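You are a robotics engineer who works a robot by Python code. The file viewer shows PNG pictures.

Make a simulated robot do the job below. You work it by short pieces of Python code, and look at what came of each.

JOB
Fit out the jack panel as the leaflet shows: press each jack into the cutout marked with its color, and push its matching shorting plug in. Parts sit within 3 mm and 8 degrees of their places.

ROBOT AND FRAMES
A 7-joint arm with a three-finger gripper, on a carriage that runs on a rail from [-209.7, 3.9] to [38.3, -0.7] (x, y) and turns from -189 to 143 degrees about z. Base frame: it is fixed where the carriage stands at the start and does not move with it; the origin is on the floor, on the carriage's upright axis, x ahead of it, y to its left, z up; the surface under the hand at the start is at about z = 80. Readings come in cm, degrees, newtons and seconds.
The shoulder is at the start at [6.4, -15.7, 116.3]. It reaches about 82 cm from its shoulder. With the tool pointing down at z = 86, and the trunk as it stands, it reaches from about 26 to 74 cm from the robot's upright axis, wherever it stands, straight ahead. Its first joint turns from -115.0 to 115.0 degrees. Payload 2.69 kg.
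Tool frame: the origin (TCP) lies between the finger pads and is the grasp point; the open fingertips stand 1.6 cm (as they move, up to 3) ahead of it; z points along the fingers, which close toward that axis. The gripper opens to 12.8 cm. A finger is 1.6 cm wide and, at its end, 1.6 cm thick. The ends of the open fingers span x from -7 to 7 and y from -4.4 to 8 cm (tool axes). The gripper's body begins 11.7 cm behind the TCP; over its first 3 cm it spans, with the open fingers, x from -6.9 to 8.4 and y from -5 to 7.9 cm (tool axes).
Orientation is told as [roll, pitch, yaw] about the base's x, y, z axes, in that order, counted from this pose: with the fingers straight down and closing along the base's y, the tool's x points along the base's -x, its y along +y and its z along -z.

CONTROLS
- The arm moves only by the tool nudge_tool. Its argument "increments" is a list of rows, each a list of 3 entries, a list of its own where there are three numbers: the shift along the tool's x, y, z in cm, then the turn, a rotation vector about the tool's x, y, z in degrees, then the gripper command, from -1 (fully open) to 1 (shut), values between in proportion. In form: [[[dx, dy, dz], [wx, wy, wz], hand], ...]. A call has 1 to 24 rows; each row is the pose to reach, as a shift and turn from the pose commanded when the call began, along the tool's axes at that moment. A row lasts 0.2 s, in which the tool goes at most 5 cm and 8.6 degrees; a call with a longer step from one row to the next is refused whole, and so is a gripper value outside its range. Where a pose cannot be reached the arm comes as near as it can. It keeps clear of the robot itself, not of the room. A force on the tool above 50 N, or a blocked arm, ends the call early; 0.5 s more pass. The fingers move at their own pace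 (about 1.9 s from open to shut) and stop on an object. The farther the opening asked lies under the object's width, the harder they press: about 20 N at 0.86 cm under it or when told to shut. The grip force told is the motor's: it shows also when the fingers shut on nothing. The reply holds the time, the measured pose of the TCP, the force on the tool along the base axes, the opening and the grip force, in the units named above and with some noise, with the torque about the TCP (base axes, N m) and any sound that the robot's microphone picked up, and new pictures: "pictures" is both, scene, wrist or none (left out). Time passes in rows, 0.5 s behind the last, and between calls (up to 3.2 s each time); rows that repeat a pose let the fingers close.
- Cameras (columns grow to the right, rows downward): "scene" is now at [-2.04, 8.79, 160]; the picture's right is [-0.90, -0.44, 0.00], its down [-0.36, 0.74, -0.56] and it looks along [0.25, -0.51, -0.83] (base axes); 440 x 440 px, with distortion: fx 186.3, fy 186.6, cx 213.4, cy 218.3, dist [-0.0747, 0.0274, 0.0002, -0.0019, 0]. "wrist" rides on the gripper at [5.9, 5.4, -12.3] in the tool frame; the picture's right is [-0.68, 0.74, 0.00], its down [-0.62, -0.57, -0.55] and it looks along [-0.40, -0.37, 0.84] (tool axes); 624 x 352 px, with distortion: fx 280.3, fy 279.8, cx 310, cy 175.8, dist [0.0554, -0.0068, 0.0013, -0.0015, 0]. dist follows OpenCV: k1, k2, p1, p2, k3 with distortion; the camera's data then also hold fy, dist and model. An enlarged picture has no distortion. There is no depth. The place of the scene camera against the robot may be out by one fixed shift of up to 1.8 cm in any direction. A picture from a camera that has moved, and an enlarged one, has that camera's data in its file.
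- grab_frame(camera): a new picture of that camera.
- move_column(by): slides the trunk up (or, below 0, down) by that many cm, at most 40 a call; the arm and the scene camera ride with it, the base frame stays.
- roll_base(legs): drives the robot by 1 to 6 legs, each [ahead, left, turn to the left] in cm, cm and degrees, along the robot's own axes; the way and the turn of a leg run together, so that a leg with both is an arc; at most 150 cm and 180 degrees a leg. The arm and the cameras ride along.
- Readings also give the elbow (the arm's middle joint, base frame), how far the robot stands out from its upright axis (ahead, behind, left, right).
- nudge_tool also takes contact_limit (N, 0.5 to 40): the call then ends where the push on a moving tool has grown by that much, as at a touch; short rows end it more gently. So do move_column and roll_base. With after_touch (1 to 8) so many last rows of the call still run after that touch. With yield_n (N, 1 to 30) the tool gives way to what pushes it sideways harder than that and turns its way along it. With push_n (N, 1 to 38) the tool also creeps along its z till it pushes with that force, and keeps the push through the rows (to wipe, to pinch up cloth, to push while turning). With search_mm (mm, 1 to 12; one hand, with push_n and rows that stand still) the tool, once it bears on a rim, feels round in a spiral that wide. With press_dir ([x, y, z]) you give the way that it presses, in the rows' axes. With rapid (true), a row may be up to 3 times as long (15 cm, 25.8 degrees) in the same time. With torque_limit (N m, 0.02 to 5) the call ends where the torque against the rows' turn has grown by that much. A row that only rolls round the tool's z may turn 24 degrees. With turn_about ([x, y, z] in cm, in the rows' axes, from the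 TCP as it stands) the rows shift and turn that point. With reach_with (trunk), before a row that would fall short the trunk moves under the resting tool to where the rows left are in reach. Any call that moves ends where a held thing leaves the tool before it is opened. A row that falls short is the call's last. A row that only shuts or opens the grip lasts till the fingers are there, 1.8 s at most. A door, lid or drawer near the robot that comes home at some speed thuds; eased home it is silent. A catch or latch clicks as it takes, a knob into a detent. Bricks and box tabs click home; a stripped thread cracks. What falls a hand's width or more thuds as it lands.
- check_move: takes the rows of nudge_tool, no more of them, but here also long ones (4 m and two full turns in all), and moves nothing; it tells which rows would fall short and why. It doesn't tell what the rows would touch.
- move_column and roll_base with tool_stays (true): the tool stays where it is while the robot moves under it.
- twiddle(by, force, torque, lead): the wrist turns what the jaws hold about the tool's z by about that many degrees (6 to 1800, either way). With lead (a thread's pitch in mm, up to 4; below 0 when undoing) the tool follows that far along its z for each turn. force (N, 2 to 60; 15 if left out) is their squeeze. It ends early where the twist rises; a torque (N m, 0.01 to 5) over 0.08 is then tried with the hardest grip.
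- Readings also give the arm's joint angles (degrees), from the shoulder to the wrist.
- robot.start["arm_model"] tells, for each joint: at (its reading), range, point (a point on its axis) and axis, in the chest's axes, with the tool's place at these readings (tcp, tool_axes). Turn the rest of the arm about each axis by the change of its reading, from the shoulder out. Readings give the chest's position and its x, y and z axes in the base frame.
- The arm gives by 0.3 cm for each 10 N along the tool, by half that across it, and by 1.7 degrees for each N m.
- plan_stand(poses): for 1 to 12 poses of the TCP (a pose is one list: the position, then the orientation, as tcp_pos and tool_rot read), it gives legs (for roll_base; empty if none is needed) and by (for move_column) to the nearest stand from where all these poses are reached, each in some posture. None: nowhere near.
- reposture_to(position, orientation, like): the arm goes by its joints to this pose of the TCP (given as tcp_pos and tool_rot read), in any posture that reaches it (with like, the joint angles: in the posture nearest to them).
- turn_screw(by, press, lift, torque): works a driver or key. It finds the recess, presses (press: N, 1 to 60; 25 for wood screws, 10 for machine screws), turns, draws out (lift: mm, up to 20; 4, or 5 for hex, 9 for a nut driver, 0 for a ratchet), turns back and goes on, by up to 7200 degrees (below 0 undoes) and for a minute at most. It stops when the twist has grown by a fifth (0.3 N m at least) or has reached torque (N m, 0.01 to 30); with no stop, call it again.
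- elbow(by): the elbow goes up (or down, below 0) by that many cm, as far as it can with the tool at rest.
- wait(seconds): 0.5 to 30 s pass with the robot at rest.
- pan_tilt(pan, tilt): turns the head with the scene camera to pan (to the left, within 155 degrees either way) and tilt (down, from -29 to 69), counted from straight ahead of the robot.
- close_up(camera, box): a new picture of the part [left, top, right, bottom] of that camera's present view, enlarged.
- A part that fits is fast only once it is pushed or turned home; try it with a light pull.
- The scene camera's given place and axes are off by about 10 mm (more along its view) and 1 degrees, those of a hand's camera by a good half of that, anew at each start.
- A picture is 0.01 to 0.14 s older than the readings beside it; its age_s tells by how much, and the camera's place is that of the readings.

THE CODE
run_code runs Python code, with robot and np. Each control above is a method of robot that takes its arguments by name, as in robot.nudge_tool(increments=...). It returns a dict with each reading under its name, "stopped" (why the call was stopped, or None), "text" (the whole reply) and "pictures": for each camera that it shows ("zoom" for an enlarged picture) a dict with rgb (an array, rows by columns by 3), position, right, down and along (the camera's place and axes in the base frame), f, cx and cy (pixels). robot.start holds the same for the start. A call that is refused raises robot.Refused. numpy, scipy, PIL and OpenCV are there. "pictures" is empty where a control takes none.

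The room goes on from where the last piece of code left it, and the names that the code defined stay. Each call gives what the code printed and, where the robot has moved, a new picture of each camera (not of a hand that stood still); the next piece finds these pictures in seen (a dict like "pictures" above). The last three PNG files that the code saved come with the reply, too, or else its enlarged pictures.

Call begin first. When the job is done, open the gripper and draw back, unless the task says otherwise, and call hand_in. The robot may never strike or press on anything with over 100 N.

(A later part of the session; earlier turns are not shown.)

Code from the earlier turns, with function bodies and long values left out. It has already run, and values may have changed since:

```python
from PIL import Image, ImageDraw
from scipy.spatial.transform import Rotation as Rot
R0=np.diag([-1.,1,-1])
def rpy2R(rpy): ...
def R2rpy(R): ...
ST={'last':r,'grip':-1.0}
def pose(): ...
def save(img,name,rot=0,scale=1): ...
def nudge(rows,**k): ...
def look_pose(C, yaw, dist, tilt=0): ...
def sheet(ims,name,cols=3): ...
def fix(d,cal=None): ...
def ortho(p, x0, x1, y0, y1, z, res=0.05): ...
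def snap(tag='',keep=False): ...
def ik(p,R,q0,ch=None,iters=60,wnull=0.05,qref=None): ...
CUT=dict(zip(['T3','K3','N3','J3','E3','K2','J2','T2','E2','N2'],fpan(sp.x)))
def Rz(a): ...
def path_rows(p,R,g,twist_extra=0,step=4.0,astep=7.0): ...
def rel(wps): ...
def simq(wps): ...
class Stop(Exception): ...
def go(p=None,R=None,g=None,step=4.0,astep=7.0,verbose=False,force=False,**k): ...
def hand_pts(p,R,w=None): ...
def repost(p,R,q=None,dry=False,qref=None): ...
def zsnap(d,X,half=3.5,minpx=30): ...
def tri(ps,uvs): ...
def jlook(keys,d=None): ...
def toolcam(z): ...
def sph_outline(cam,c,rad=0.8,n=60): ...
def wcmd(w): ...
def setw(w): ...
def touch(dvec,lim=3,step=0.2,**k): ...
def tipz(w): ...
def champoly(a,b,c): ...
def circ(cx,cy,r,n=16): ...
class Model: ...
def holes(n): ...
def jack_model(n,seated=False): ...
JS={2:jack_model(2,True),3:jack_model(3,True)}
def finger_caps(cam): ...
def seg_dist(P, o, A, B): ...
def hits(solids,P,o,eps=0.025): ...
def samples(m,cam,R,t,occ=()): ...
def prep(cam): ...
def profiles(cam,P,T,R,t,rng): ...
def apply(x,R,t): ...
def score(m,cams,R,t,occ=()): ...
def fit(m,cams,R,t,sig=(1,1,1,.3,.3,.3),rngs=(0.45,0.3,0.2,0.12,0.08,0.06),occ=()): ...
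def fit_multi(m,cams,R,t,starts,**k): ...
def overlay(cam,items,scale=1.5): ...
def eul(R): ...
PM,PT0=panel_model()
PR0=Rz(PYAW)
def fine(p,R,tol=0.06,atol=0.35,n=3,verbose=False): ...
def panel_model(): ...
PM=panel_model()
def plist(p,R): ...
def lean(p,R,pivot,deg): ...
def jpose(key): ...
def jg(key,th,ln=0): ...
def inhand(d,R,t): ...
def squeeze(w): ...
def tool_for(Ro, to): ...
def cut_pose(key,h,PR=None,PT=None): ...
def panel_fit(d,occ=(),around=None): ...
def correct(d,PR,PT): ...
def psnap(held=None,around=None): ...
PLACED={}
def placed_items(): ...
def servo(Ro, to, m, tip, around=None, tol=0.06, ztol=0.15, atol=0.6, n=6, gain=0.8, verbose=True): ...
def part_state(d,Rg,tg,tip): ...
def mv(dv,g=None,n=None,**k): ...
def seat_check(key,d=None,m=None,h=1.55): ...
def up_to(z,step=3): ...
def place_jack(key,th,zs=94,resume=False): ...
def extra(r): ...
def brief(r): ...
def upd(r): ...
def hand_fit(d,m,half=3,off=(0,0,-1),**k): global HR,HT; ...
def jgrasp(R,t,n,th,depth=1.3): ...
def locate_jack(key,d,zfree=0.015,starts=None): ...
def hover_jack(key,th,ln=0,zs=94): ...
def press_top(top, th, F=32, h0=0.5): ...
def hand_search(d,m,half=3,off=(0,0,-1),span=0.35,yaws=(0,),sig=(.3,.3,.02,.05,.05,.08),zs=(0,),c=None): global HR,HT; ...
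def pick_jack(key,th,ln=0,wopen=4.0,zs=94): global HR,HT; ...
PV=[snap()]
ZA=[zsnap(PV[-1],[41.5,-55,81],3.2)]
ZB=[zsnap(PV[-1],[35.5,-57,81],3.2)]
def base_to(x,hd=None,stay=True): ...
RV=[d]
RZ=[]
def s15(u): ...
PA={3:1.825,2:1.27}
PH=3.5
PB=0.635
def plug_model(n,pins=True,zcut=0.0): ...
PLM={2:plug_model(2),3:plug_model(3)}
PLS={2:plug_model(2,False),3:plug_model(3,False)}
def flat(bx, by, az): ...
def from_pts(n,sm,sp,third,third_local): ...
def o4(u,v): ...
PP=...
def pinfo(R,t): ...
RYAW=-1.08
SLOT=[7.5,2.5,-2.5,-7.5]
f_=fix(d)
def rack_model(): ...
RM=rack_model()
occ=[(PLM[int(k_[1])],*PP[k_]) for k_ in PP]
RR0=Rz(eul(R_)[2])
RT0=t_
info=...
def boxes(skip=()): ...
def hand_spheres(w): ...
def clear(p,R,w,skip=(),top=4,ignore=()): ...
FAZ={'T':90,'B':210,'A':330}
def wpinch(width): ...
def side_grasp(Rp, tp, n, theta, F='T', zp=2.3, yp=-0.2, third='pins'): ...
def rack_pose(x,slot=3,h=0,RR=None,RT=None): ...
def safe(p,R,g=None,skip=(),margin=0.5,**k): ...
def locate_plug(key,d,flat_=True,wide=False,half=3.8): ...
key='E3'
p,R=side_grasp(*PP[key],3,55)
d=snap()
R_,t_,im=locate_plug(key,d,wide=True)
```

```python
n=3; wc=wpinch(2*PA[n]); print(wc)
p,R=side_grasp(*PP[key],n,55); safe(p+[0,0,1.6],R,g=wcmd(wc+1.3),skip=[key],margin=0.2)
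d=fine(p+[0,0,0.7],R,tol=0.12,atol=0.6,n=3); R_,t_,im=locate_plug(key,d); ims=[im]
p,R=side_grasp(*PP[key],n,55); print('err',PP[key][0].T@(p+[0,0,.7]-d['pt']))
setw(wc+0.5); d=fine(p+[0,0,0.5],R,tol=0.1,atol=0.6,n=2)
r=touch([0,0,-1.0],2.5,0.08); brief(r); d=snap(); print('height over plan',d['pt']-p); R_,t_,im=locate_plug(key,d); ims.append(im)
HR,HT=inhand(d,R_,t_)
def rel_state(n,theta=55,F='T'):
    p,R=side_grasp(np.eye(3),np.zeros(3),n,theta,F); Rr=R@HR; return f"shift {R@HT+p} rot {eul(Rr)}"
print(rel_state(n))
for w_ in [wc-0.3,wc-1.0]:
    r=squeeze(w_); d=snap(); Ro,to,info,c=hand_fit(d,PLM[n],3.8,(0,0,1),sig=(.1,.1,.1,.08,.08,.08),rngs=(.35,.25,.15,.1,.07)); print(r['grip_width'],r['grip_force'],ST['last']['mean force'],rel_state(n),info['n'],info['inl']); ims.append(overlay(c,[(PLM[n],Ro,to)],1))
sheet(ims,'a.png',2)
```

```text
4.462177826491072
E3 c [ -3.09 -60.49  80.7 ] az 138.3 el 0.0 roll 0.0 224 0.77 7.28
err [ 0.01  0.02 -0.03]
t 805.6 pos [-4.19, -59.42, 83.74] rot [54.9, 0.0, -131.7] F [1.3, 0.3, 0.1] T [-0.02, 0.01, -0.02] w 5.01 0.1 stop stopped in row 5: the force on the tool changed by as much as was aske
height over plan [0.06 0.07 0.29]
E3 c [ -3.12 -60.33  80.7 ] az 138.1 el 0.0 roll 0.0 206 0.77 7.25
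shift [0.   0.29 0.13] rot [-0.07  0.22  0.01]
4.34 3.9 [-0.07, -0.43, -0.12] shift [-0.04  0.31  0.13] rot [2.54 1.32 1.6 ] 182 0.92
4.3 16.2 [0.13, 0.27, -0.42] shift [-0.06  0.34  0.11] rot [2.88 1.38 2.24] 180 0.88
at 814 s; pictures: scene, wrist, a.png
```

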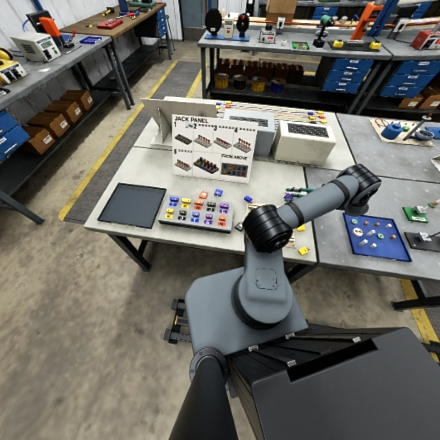

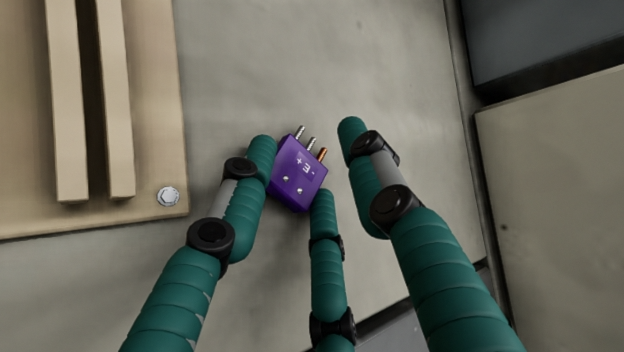

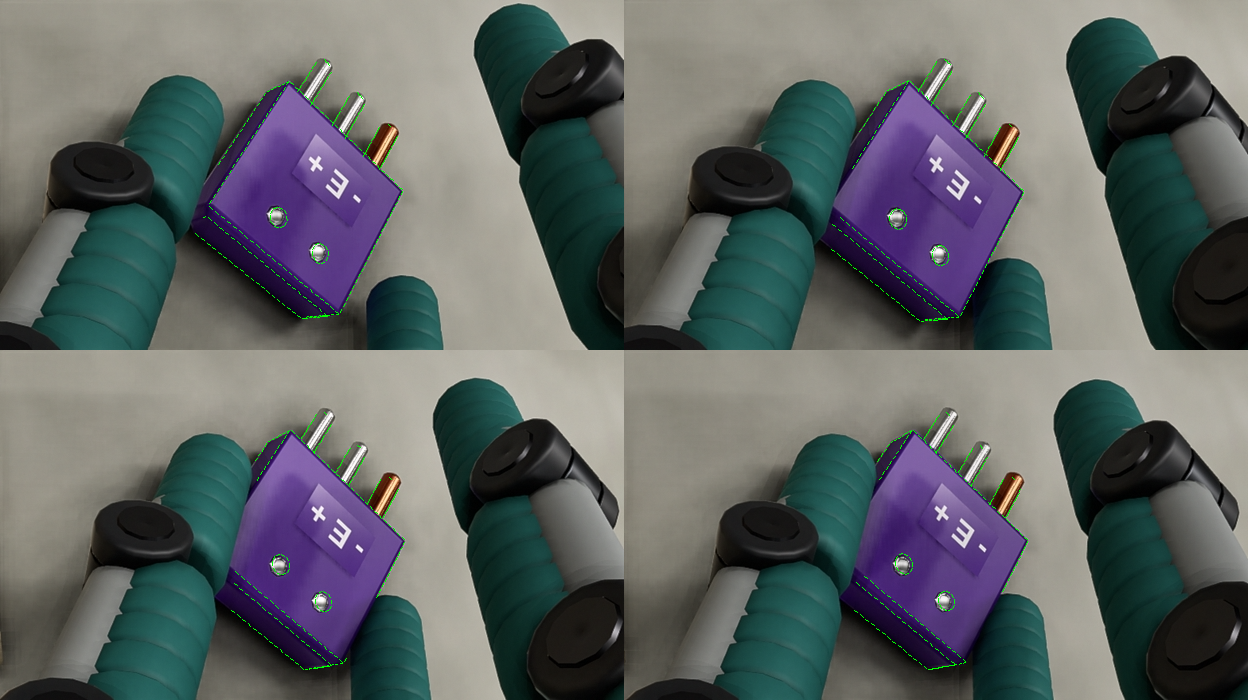

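```python
ims=[]
for h in [0.4,0.8,2.0]:
    r=mv([0,0,h],n=3); d=snap(); Ro,to,info,c=hand_fit(d,PLM[n],3.8,(0,0,1),sig=(.1,.1,.1,.08,.08,.08),rngs=(.35,.25,.15,.1,.07)); print(r['grip_width'],r['grip_force'],r['stopped'],ST['last']['mean force'],rel_state(n),info['n'],info['inl']); ims.append(overlay(c,[(PLM[n],Ro,to)],1))
sheet(ims,'a.png',3)
```

```text
4.3 16.1 None [0.26, 0.03, -0.58] shift [-0.07  0.33  0.1 ] rot [2.37 0.97 0.8 ] 180 0.91
4.3 16.0 None [0.33, 0.21, -0.11] shift [-0.06  0.32  0.07] rot [-0.8   0.14  0.16] 178 0.85
4.3 16.7 None [-0.25, -0.53, -0.14] shift [-0.06  0.32  0.06] rot [-0.66  0.18  0.31] 171 0.91
at 821 s; pictures: scene, wrist, a.png
```

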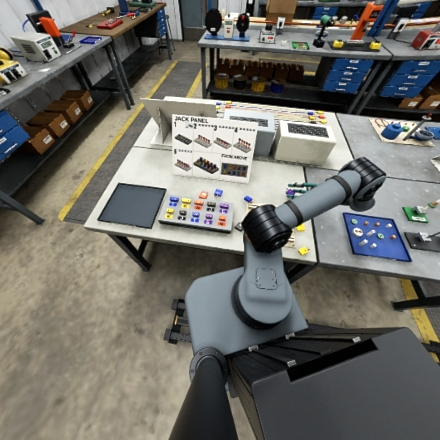

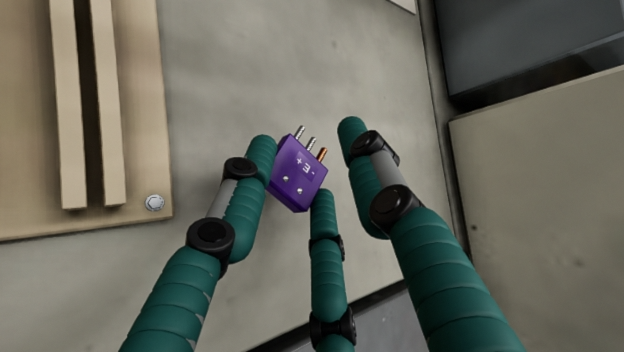

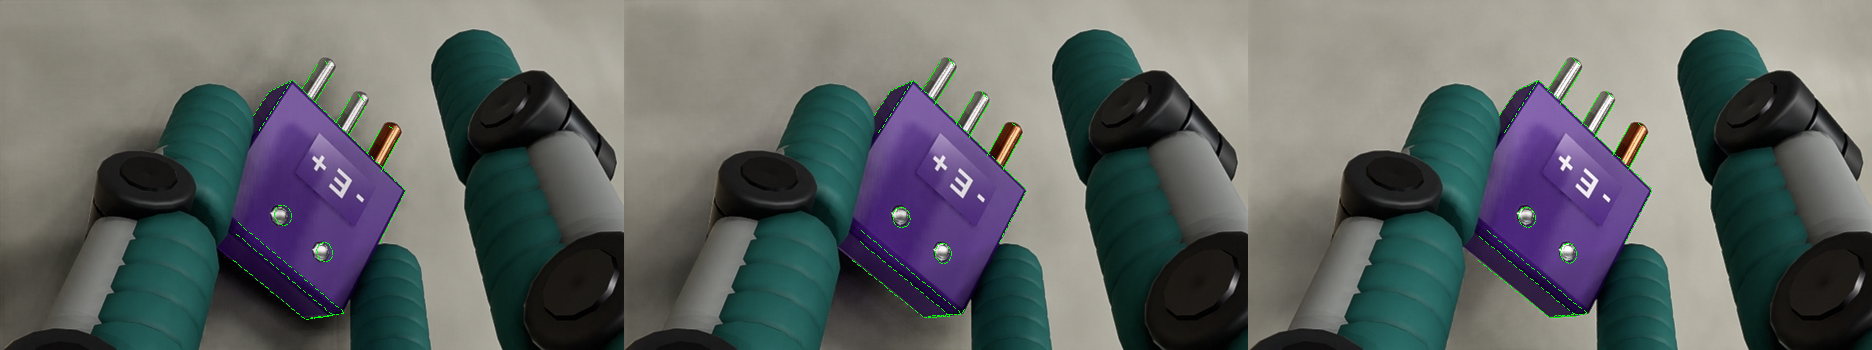

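```python
ST['holding']=True
def rsnap(held=None,around=None):
    d=snap(); occ=[(held,d['Rt']@HR,d['pt']+d['Rt']@HT)] if held is not None else []
    occ+=[(PLM[int(k_[1])],*PP[k_]) for k_ in PP if PP[k_][1][0]<23 and k_!=ST.get('key')]
    cams=[fix(d)]
    if around is not None: cams.append(zsnap(d,around,5.5))
    Rr,tr,info=fit(RM,cams,RR0,RT0,sig=(.1,.12,.06,.002,.002,.003),rngs=(0.22,0.15,0.1,.07),occ=occ)
    Q=RR0@Rr.T; e=dict(d); e.pop('G',None)
    e['position']=Q@(d['position']-tr)+RT0; e['pt']=Q@(d['pt']-tr)+RT0; e['Rt']=Q@d['Rt']
    for k_ in ('right','down','along'): e[k_]=Q@d[k_]
    e['pinfo']=info; e['corr']=e['pt']-d['pt']; return e
ST['key']=key
p0,R_0=pose(); safe(p0+[0,0,94-p0[2]],R_0,skip=[key],step=2)
p,R=tool_for(*rack_pose(4,3,1.52+2.0)); safe(p+[0,0,5],R,skip=[key],astep=5,verbose=True); safe(p,R,skip=[key],step=2)
d=rsnap(PLM[n],rack_pose(4)[1]); print(d['corr'],d['pinfo'])
Ro,to,info,c=hand_fit(d,PLM[n],3.8,(0,0,.5),sig=(.1,.1,.1,.05,.05,.05)); print(rel_state(n),info)
print(part_state(d,*rack_pose(4,3,1.52),[0,0,-1.52]))
sheet([overlay(c,[(PLM[n],Ro,to),(RM,RR0,RT0)],1.5),overlay(fix(d),[(PLM[n],Ro,to),(RM,RR0,RT0)],1.5)[:525]],'a.png',2)
```

```text
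t 830.8 pos [3.85, -54.22, 93.93] rot [-35.5, 0.4, 178.6] F [-0.2, 1.3, 0.4] T [-0.03, -0.03, 0.0] w 4.3 15.7 stop 
[25.2, 10.6, 63.1, 46.4, -56.1, 133.2, 28.7]
[-0.03  0.15  0.05] {'n': 1084, 'inl': 0.95, 'sd': array([0.04, 0.04, 0.02, 0.07, 0.08, 0.11])}
shift [-0.06  0.34  0.07] rot [-0.64  0.61  1.23] {'n': 184, 'inl': 0.95, 'sd': array([0.02, 0.05, 0.03, 0.59, 0.36, 0.61])}
(array([-0.09,  0.13,  2.03]), array([0.05, 0.63, 1.01]))
at 834 s; pictures: scene, wrist, a.png
```

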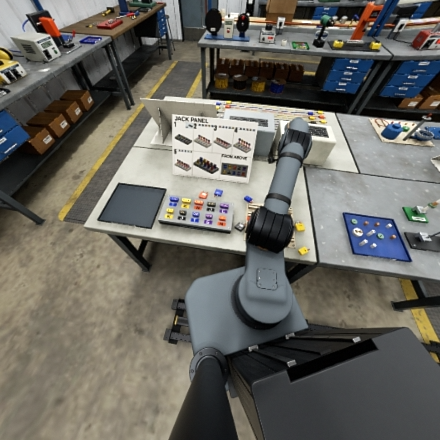

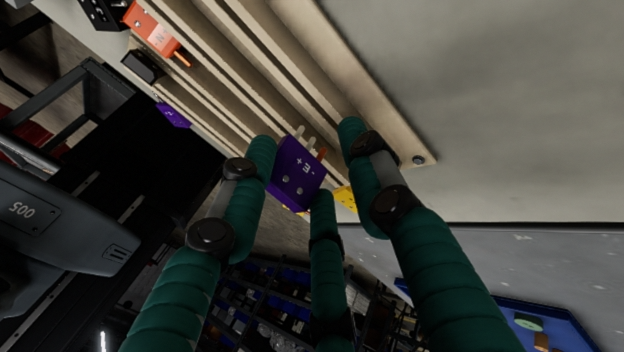

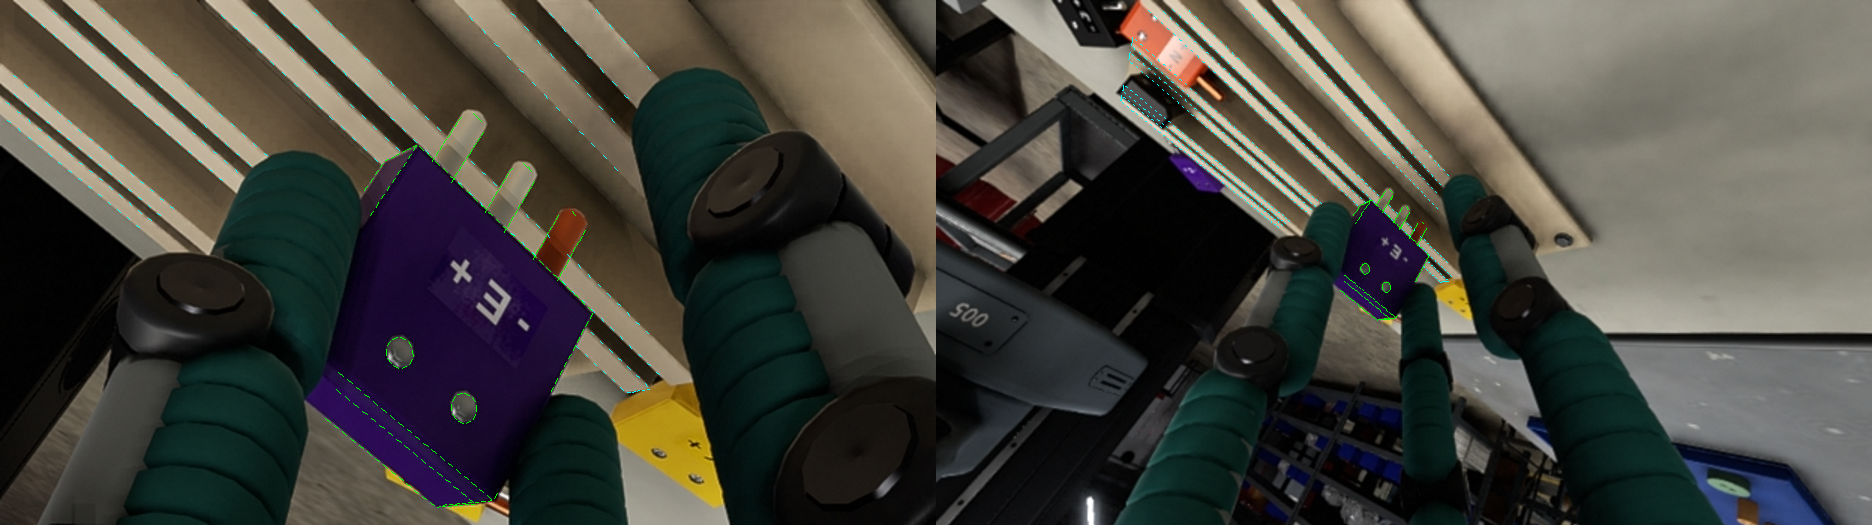

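```python
def servo(Ro,to,m,tip,around=None,tol=0.06,ztol=0.15,atol=0.6,n=6,gain=0.8,verbose=True,sn=None,xtol=None):
    tip=np.array(tip,float); sn=sn or psnap; xtol=xtol or tol
    for i in range(n+1):
        d=sn(m,around); Rc,tc=d['Rt']@HR,d['pt']+d['Rt']@HT
        e=(to+Ro@tip)-(tc+Rc@tip); rv=Rot.from_matrix(Ro@Rc.T).as_rotvec(degrees=True)
        okr=np.abs(rv).max()<atol
        if (abs(e[0])<xtol and abs(e[1])<tol and abs(e[2])<ztol and okr) or i==n: break
        if okr: rv=rv*0
        Q=Rot.from_rotvec(rv,degrees=True).as_matrix(); tp=tc+Rc@tip
        g_=gain if np.linalg.norm(e)<0.25 else 1
        pn=tp+e*g_+Q@(d['pt']-tp); dv=d['Rt'].T@(pn-d['pt']); rt=d['Rt'].T@rv
        k_=int(max(1,np.ceil(np.linalg.norm(dv)/1.5),np.ceil(np.linalg.norm(rt)/4)))
        nudge([[list(map(float,dv*j/k_)),list(map(float,rt*j/k_)),ST['grip']] for j in list(range(1,k_+1))+[k_]])
    if verbose: print('servo',i,'err',e,'rot',rv)
    return d,e
ar=rack_pose(4)[1]
d,e=servo(*rack_pose(4,3,1.52+0.3),PLM[n],[0,0,-1.52],ar,sn=rsnap,xtol=0.4,atol=0.8)
r=touch([0,0,-2.2],3,0.1); brief(r)
d=rsnap(PLM[n],ar); Ro,to,info,c=hand_fit(d,PLS[n],3.8,(0,0,.5),sig=(.1,.1,.1,.08,.08,.08)); print(rel_state(n),info); print(part_state(d,*rack_pose(4,3,0),[0,0,0]),ST['last']['mean force'])
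save(overlay(c,[(PLS[n],Ro,to),(RM,RR0,RT0)],1.5),'a.png')
```

```text
servo 1 err [-0.02 -0.02 -0.09] rot [-0.14  0.19 -0.13]
t 844.6 pos [3.86, -54.13, 85.59] rot [-35.8, 0.8, 177.4] F [0.3, -0.2, -0.6] T [0.04, 0.03, 0.01] w 4.3 16.7 stop stopped in row 22: the force on the tool changed by as much as was ask
shift [-0.06  0.32  0.07] rot [-0.68  0.92  1.37] {'n': 127, 'inl': 0.95, 'sd': array([0.03, 0.05, 0.03, 0.65, 0.5 , 0.8 ])}
(array([ 0.16,  0.08, -0.01]), array([ 0.07,  0.11, -0.17])) [0.35, 0.34, 0.18]
at 846 s; pictures: scene, wrist, a.png
```

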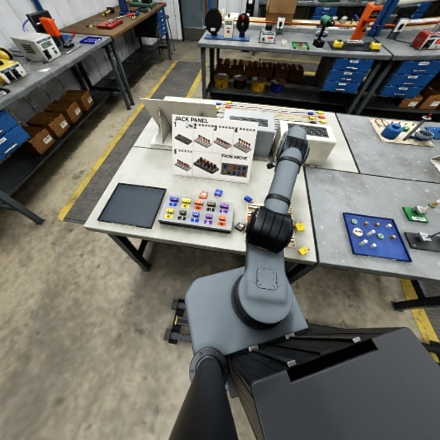

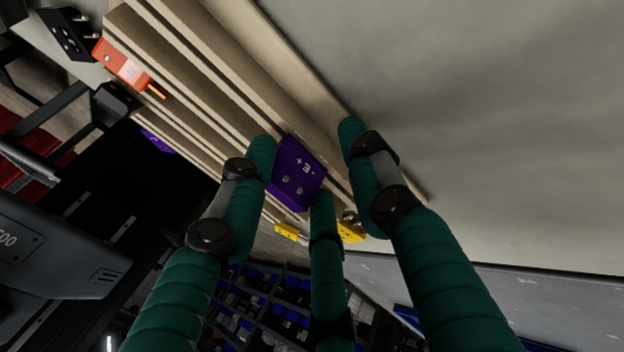

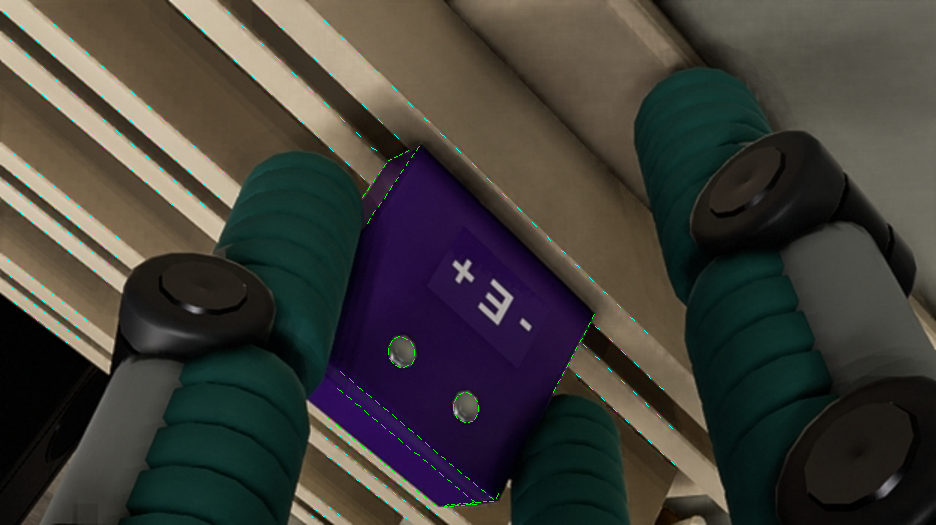

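```python
PP[key]=rack_pose(4+0.16)
setw(wc+0.35); setw(wc+0.9); ST['holding']=False
p0,R_0=pose(); mv(-3*R_0[:,2]+[0,0,0.5]); mv([0,0,4])
def top_grasp(Rp,tp,n,depth=2.0):
    yaw=np.degrees(np.arctan2(Rp[1,0],Rp[0,0])); top=tp+Rp[:,2]*PH
    return top+Rz(yaw)@[1.06 if n==3 else 0.83,0,0]+[0,0,-depth+tipz(1.7)],rpy2R([0,0,yaw-90])
def locate_up(key,d,wide=True):
    n=int(key[1]); R,t=PP[key]; c=zsnap(d,t+R[:,2]*2.2,3.2)
    starts=[[0]*6]+([[a,0,0,0,0,0] for a in (.3,-.3,.6,-.6)] if wide else [])
    R,t,info=fit_multi(PLS[n],[c],R,t,starts,sig=(1,.1,.015,.02,.01,.05),rngs=(.3,.2,.12,.08,.06))
    print(key,t,eul(R),info['n'],info['inl'],info['score']); PP[key]=(Rz(eul(R)[2]),np.array([t[0],t[1],RT0[2]]))
    return R,t,overlay(c,[(PLS[n],R,t)],1.0)
p,R=top_grasp(*PP[key],n); safe(p+[0,0,8],R,g=wcmd(4.5),verbose=True); safe(p+[0,0,3.5],R)
d=rsnap(); R_,t_,im=locate_up(key,d); save(im,'a.png',scale=1.5)
```

```text
t 854.6 pos [4.98, -50.81, 94.96] rot [0.0, 0.1, -91.1] F [-0.1, 0.1, 0.1] T [0.01, 0.02, -0.02] w 4.48 0.0 stop 
[46.8, -16.5, 18.6, 117.7, -13.4, 51.0, -20.5]
E3 [  4.   -51.21  82.41] [-0.44 -0.06 -1.81] 232 0.78 6.72
at 856 s; pictures: scene, wrist, a.png
```

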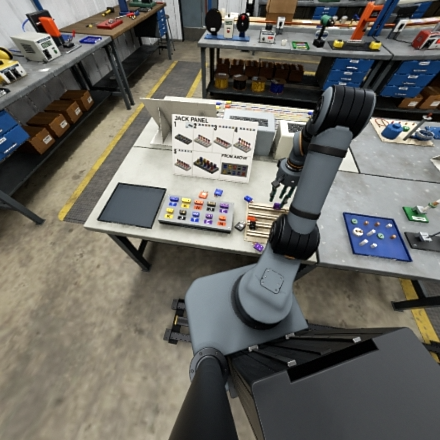

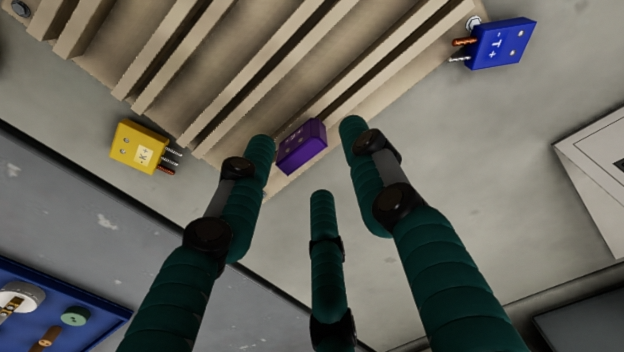

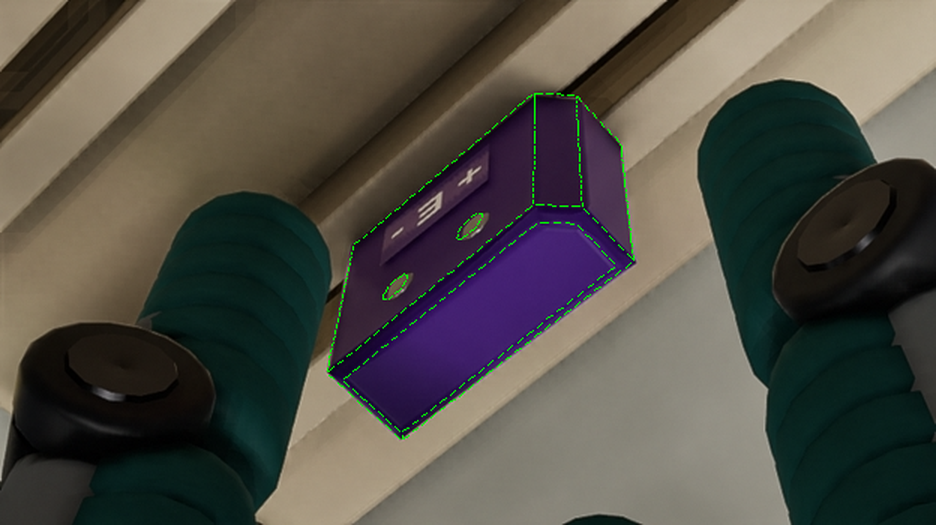

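```python
def up_state(): return f"{HT} {eul(Rz(90).T@R0@HR)}"
def pick_up(key):
    global HR,HT
    n=int(key[1]); p,R=top_grasp(*PP[key],n); ST['grip']=wcmd(3.4); d=fine(p+[0,0,2.6],R,tol=0.15,atol=0.8,n=2)
    r=touch(p-d['pt'],3,0.3)
    if r['stopped']: brief(r); raise Stop('touched on the way down')
    for i in range(4):
        d=rsnap(); Rj,tj,im1=locate_up(key,d,False); p,R=top_grasp(*PP[key],n); e=p-d['pt']; rv=Rot.from_matrix(d['Rt'].T@R).as_rotvec(degrees=True)
        if (np.abs(e[:2]).max()<0.09 and abs(e[2])<0.2) or i==3: break
        nudge([[list(map(float,d['Rt'].T@e*0.9)),list(map(float,rv*(np.abs(rv).max()>0.8))),ST['grip']]]*2)
    HR,HT=inhand(d,Rj,tj); ims=[im1]; print('before',up_state()); wc=1.68; ST['holding']=True
    for acts in [[('w',wc+0.4),('w',wc-0.3),('w',wc-1.0)],[('l',0.3),('l',0.7),('l',1.5),('l',1.5)]]:
        for a,v in acts:
            r=squeeze(v) if a=='w' else touch([0,0,v],5,0.3)
            if r['stopped']: brief(r); raise Stop('caught on lifting')
        d=snap(); Ro,to,info,c=hand_fit(d,PLM[n],3.2,(0,0,1.8),sig=(.1,.1,.03,.04,.04,.06),rngs=(.25,.15,.1,.07)); print(' ',r['grip_width'],r['grip_force'],up_state(),info['n'],info['inl'])
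    ims.append(overlay(c,[(PLM[n],Ro,to)],1.0))
    if info['inl']<0.65 or info['n']<45 or abs(r['grip_width']-wc)>0.15: sheet(ims,'a.png'); raise Stop('check the grip')
    return ims
ims=pick_up(key)
def over_jack(key):
    n=int(key[1]); up_to(97); p,R=tool_for(*cut_pose(key,1.55+1.52+2.0)); safe([p[0],p[1],97],R,skip=[key]); safe(p,R,skip=[key])
    d=psnap(PLM[n],cut_pose(key,0)[1]); Ro,to,info,c=hand_fit(d,PLM[n],3.2,(0,0,1.5),sig=(.1,.1,.015,.02,.02,.04),rngs=(.15,.1,.07,.06)); print('over jack',up_state(),info,d['corr'])
    return overlay(c,[(PLM[n],Ro,to),PLACED[key]],1.0)
ims.append(over_jack(key)); sheet([np.array(Image.fromarray(i_).resize((936,525),Image.BICUBIC)) for i_ in ims],'a.png',2)
```

```text
E3 [  3.99 -51.2   82.41] [-0.38  0.31 -3.65] 187 0.68 7.31
before [ 0.13 -1.03  4.1 ] [-0.04 -0.07 -1.97]
  1.59 17.1 [ 0.02 -1.04  4.09] [ 1.45 -0.49 -1.14] 55 0.82
  1.55 17.2 [-0.04 -1.03  4.09] [ 0.74 -0.5   0.13] 52 0.92
over jack [-0.06 -1.04  4.09] [ 0.28 -0.54  0.73] {'n': 53, 'inl': 0.89, 'sd': array([0.03, 0.03, 0.01, 0.43, 0.61, 1.15])} [-0.07 -0.01 -0.08]
at 872 s; pictures: scene, wrist, a.png
```

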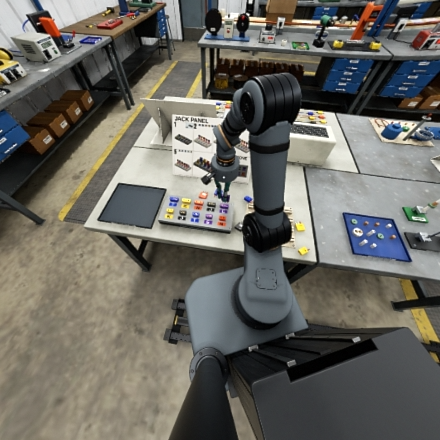

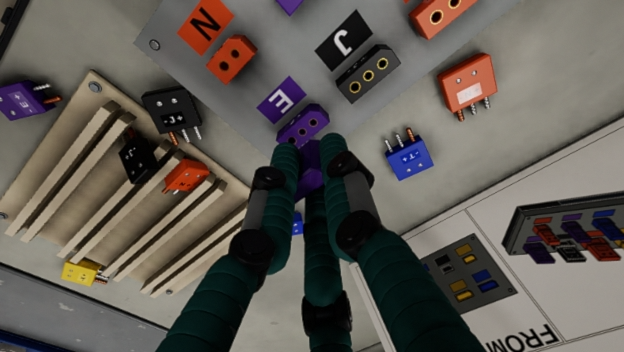

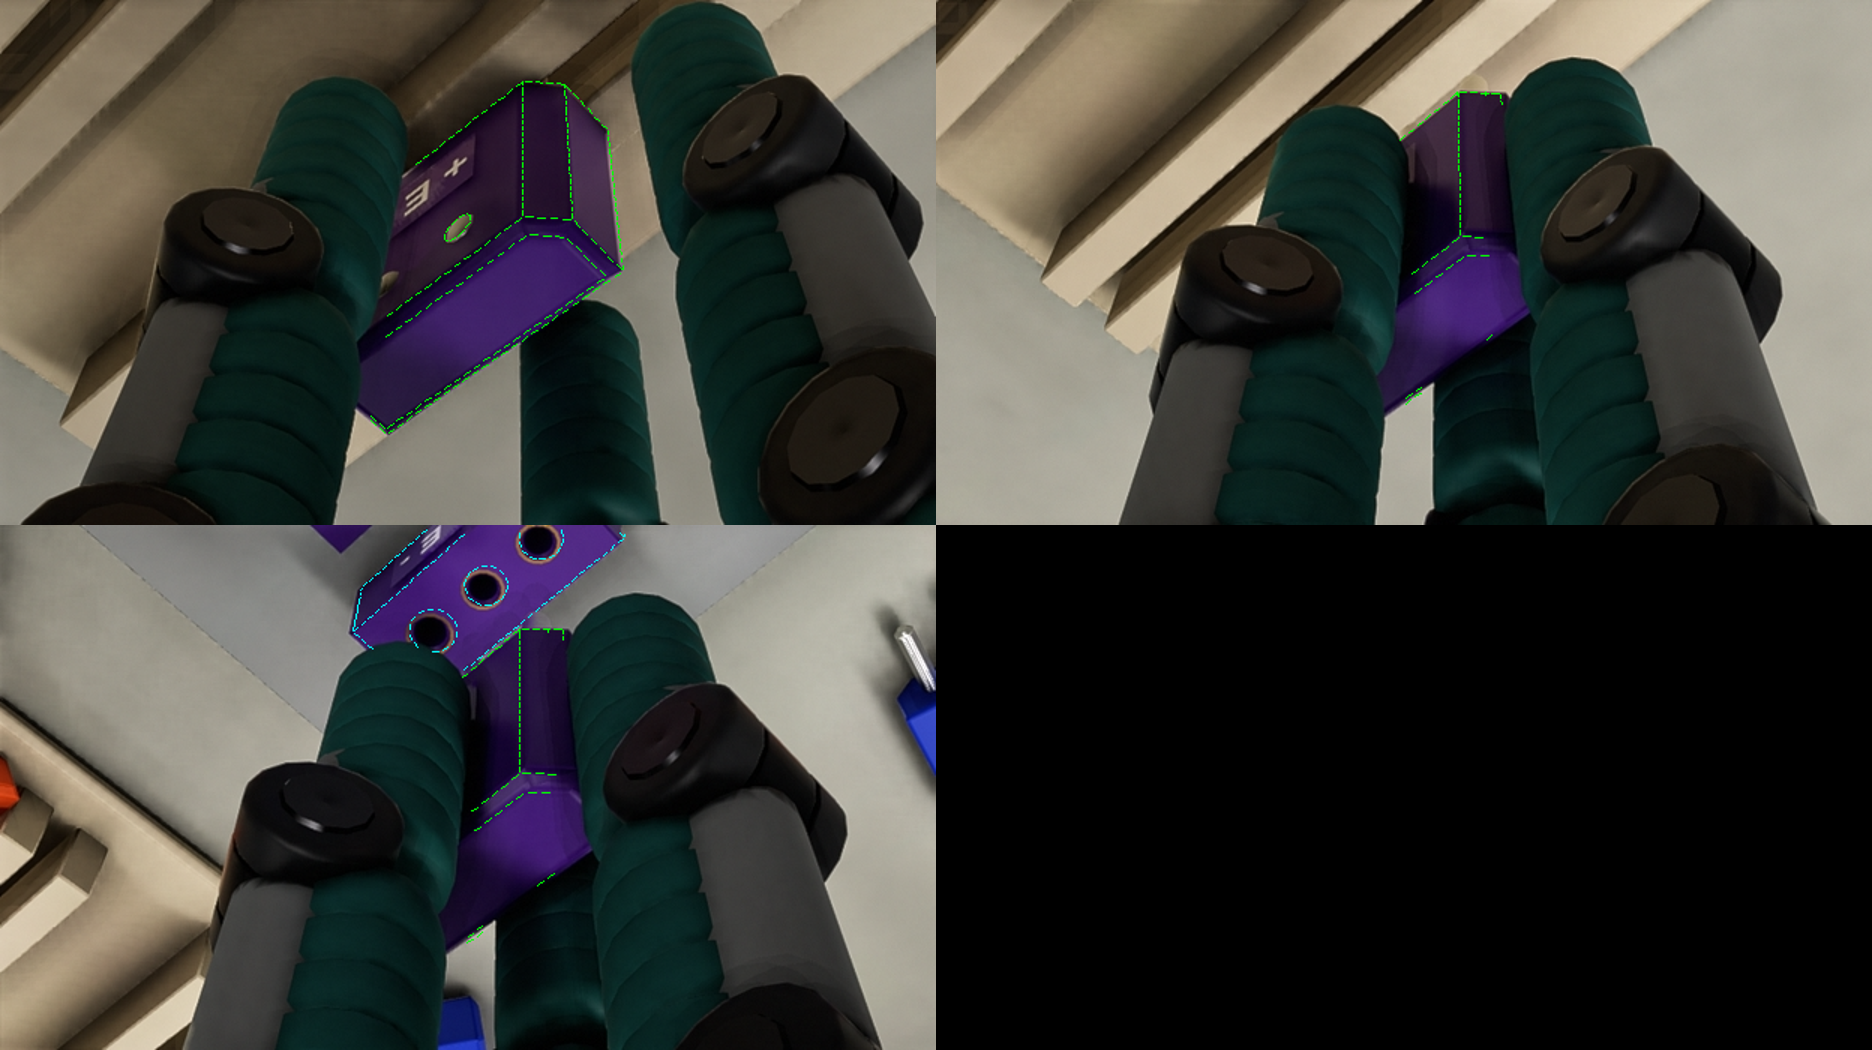

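```python
def plug_model(n,pins=True,a=None,b=None,ch=0.38,H=3.5,bev=0.14,L=1.52,sz=2.6):
    m=Model(); a=a or PA[n]; b=b or PB; poly=champoly(a,b,ch); top=champoly(a-bev,b-bev,ch-0.58*bev)
    m.prism(poly,0,H-bev); m.solid(top,H-0.2,H)
    for i in range(5): m.seg([*top[i],H],[*top[(i+1)%5],H],0.7)
    for sg in (1,-1):
        for x in (-0.74,0.47): m.ring([x,sg*(b+0.03),sz],[1,0,0],[0,0,1],0.2,1.2,10)
    if pins:
        for i,x in enumerate(holes(n)):
            r_=0.238 if i==0 else 0.198
            m.cyl.append((x,r_,-L+0.2,-0.05)); m.solid(circ(x,0,r_*0.92,8),-L+0.1,0)
            m.seg([x-0.1,0,-L],[x+0.1,0,-L],0.8,0.1)
    return m.done()
def sharp(m,cam,R,t):
    P,T,Wt=samples(m,cam,R,t); uv,nr,g,ks,sc=profiles(cam,P,T,R,t,0.0); c=len(ks)//2; return (np.sqrt(g[:,c])*Wt).sum()/Wt.sum()
data=[(3,c_,PP['N3']) for c_ in ZA]+[(3,ZB[0],PP['T3'])]+[(3,c_,PP['J3']) for c_ in RZ]+[(2,c_,PP['N2']) for c_ in RZ[1:]]+[(2,c_,PP['J2']) for c_ in RZ]
def ev(par):
    s_=[]
    ms={n_:plug_model(n_,a=PA[n_]+par['da'],b=par['b'],ch=par['ch'],H=par['H'],bev=par['bev']) for n_ in (2,3)}
    for n_,c_,(R,t) in data:
        R,t,info=fit(ms[n_],[c_],R,t,sig=(.1,.1,.1,.03,.03,.03),rngs=(.15,.08,.06)); s_.append(sharp(ms[n_],c_,R,t))
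    return np.mean(s_)
par=dict(da=0,b=0.635,ch=0.38,H=3.5,bev=0.14)
for k_,vals in [('b',[.57,.6,.635,.66]),('da',[-.05,-.025,0,.02]),('H',[3.44,3.5,3.54]),('ch',[.32,.38,.44]),('bev',[.1,.14,.18])]:
    sc_=[ev({**par,k_:v}) for v in vals]; print(k_,vals,np.round(sc_,3).tolist()); par[k_]=vals[int(np.argmax(sc_))]
print(par)
# seated jack height from three panel-corrected views
def pcorr(d):
    PR,PT,info=fit(PM,[fix(d)],PR0,PT0,sig=(.15,.15,.1,.003,.003,.003),rngs=(0.4,0.25,0.15,0.1),occ=placed_items()); return fix(correct(d,PR,PT))
cams=[pcorr(v) for v in PV]
for k_ in ['E3','J3','N3','K3']:
    Rg,tg=cut_pose(k_,1.55); R,t,info=fit(JS[3],cams,Rg,tg,sig=(.2,.2,.2,.003,.003,.02),rngs=(.3,.25,.2)); print(k_,t-tg,eul(R),info['n'])
```

```text
b [0.57, 0.6, 0.635, 0.66] [3.596, 3.668, 3.703, 3.655]
da [-0.05, -0.025, 0, 0.02] [3.612, 3.635, 3.703, 3.661]
H [3.44, 3.5, 3.54] [3.62, 3.703, 3.595]
ch [0.32, 0.38, 0.44] [3.686, 3.703, 3.727]
bev [0.1, 0.14, 0.18] [3.679, 3.727, 3.719]
{'da': 0, 'b': 0.635, 'ch': 0.44, 'H': 3.5, 'bev': 0.14}
E3 [-0.06 -0.02  0.01] [-0.11  0.08 -0.92] 504
J3 [ 0.   -0.   -0.03] [-0.2 -0.  -1. ] 405
N3 [ 0.02 -0.03 -0.01] [-0.04 -0.01 -2.01] 344
K3 [ 0.02 -0.02  0.01] [ 0.06 -0.13 -1.72] 470
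at 872 s; pictures: none, as the robot has not moved
```

```python
PLM={n_:plug_model(n_,ch=0.42) for n_ in (2,3)}; PLS={n_:plug_model(n_,False,ch=0.42) for n_ in (2,3)}
def refine_over(key):
    global HR,HT
    n=int(key[1]); ar=cut_pose(key,0)[1]; d=psnap(PLM[n],ar)
    HT=np.array([-0.02,HT[1],HT[2]]); Ro,to,info,c=hand_fit(d,PLM[n],3.2,(0,0,1.5),sig=(.1,.012,.06,.006,.02,.03),rngs=(.15,.1,.07,.06)); print('in hand',up_state(),info)
    Rg,tg=cut_pose(key,1.55); cj=zsnap(d,tg,2.8); Rj,tj,ij=fit(JS[n],[cj],Rg,tg,sig=(.06,.06,.005,.002,.002,.015),rngs=(.15,.1,.07,.06),occ=[(PLM[n],Ro,to)]); print('jack',tj-tg,eul(Rj),ij['n'],ij['inl'])
    return Rz(eul(Rj)[2]),tj,[overlay(c,[(PLM[n],Ro,to)],1.0),overlay(cj,[(JS[n],Rj,tj),(PLM[n],Ro,to)],1.0)]
Rj,tj,ims=refine_over(key); ar=cut_pose(key,0)[1]
d,e=servo(Rj,tj+[0,0,1.52+0.3],PLM[n],[0,0,-1.52],ar,tol=0.05)
r=touch([0,0,-1.0],5,0.1); brief(r); d=psnap(PLM[n],ar); print(part_state(d,Rj,tj+[0,0,1.52],[0,0,-1.52]),ST['last']['mean force'])
ims.append(zsnap(d,tj+[0,0,1],3)['rgb']); sheet(ims,'a.png',2)
```

```text
in hand [-0.02 -1.    4.08] [ 0.34 -0.44 -0.18] {'n': 53, 'inl': 0.75, 'sd': array([0.03, 0.01, 0.04, 0.28, 0.61, 0.82])}
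jack [-0.06  0.01  0.  ] [ 0.   -0.   -1.55] 161 0.97
servo 6 err [-0.05 -0.01 -0.  ] rot [ 0.43 -0.2  -0.19]
t 881.5 pos [29.96, -47.02, 90.64] rot [-0.9, -0.6, -91.1] F [-1.2, 0.9, 2.8] T [0.08, 0.02, -0.02] w 1.55 17.0 stop 
(array([-0.03, -0.02, -0.63]), array([-0.28,  0.35,  0.17])) [-0.23, 1.76, 1.99]
at 882 s; pictures: scene, wrist, a.png
```

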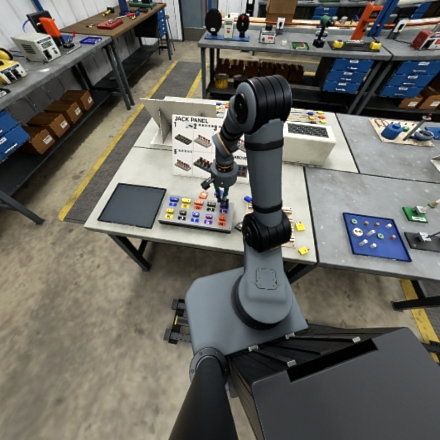

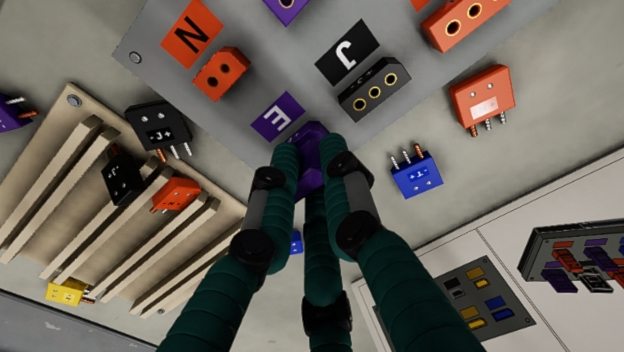

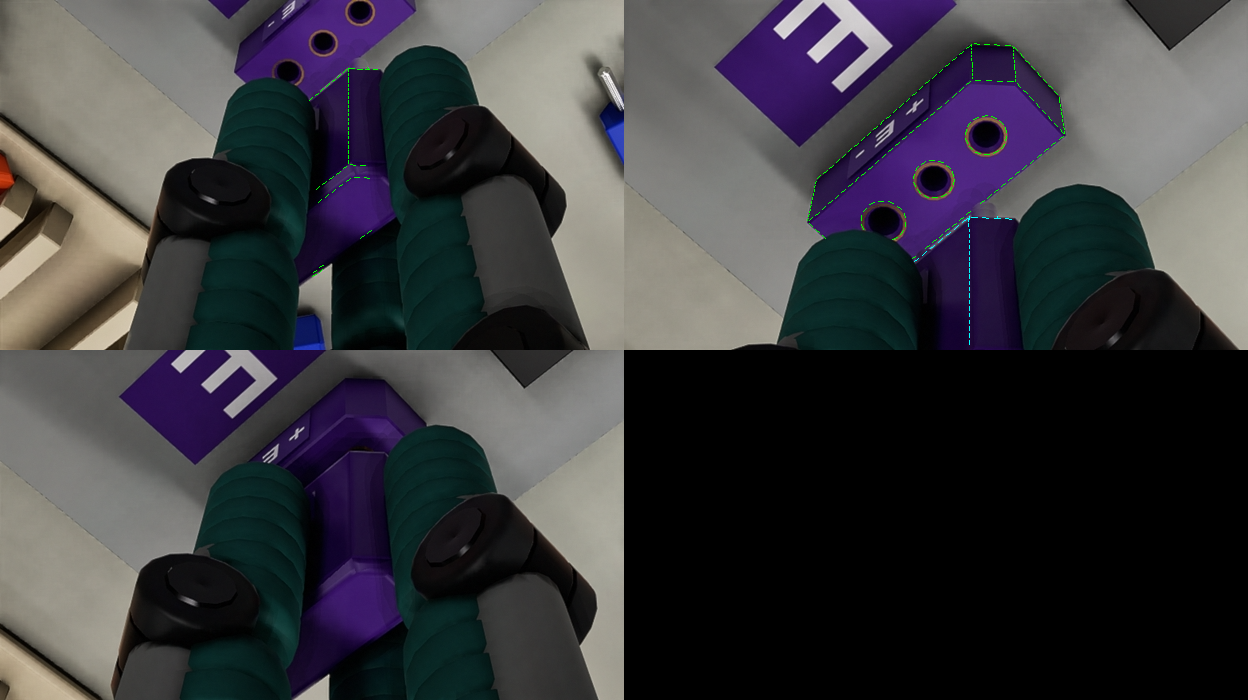

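```python
r=touch([0,0,-1.5],16,0.1); brief(r); d=psnap(PLM[n],ar); s_,a_=part_state(d,Rj,tj,[0,0,0]); F=ST['last']['mean force']; print(s_,a_,F)
if F[2]>4: mv([0,0,0.03*F[2]])
setw(3.4); ST['holding']=False; mv([0,0,3.2])
PP[key]=(Rj,tj)
def plug_check(key,d=None):
    n=int(key[1]); d=d or psnap(None,cut_pose(key,0)[1]); Rg,tg=PP[key]; c=zsnap(d,tg+[0,0,1.3],3.2)
    R,t,info=fit(PLS[n],[c],Rg,tg,sig=(.02,.02,.4,.01,.01,.02),rngs=(0.3,0.2,0.12,0.08,0.06))
    print(key,'plug offset',t-cut_pose(key,1.55)[1],eul(PR0.T@R),info['n'],info['inl']); return overlay(c,[(PLS[n],R,t),PLACED[key]],1.0)
ims=[plug_check(key)]
r=press_top(tj+[0,0,PH],'eT',F=28,h0=0.5+max(0,s_[2])); mv([0,0,2.5]); setw(5.5)
ims.append(plug_check(key)); PLACED[key+'p']=(PLS[n],Rj,tj); sheet(ims,'a.png',2)
```

```text
## 885.3 heard: snap
t 885.3 pos [30.13, -46.99, 89.74] rot [-1.0, -1.1, -91.1] F [-2.7, 0.1, 16.2] T [0.06, 0.16, 0.0] w 1.55 17.5 stop 
[-0.02 -0.01 -0.01] [-0.69  0.4   0.17] [-2.72, 0.54, 17.05]
E3 plug offset [-0.06  0.    0.02] [-0.28  0.22 -0.18] 178 0.76
t 896.3 pos [29.11, -46.69, 91.8] rot [0.0, -0.1, -61.1] F [0.2, -0.3, 5.2] T [-0.03, 0.05, 0.07] w 0.31 0.1 stop stopped in row 16: the force on the tool changed by as much as was ask
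E3 plug offset [-0.05  0.01  0.07] [ 0.14  0.09 -0.5 ] 221 0.79
at 899 s; pictures: scene, wrist, a.png
```

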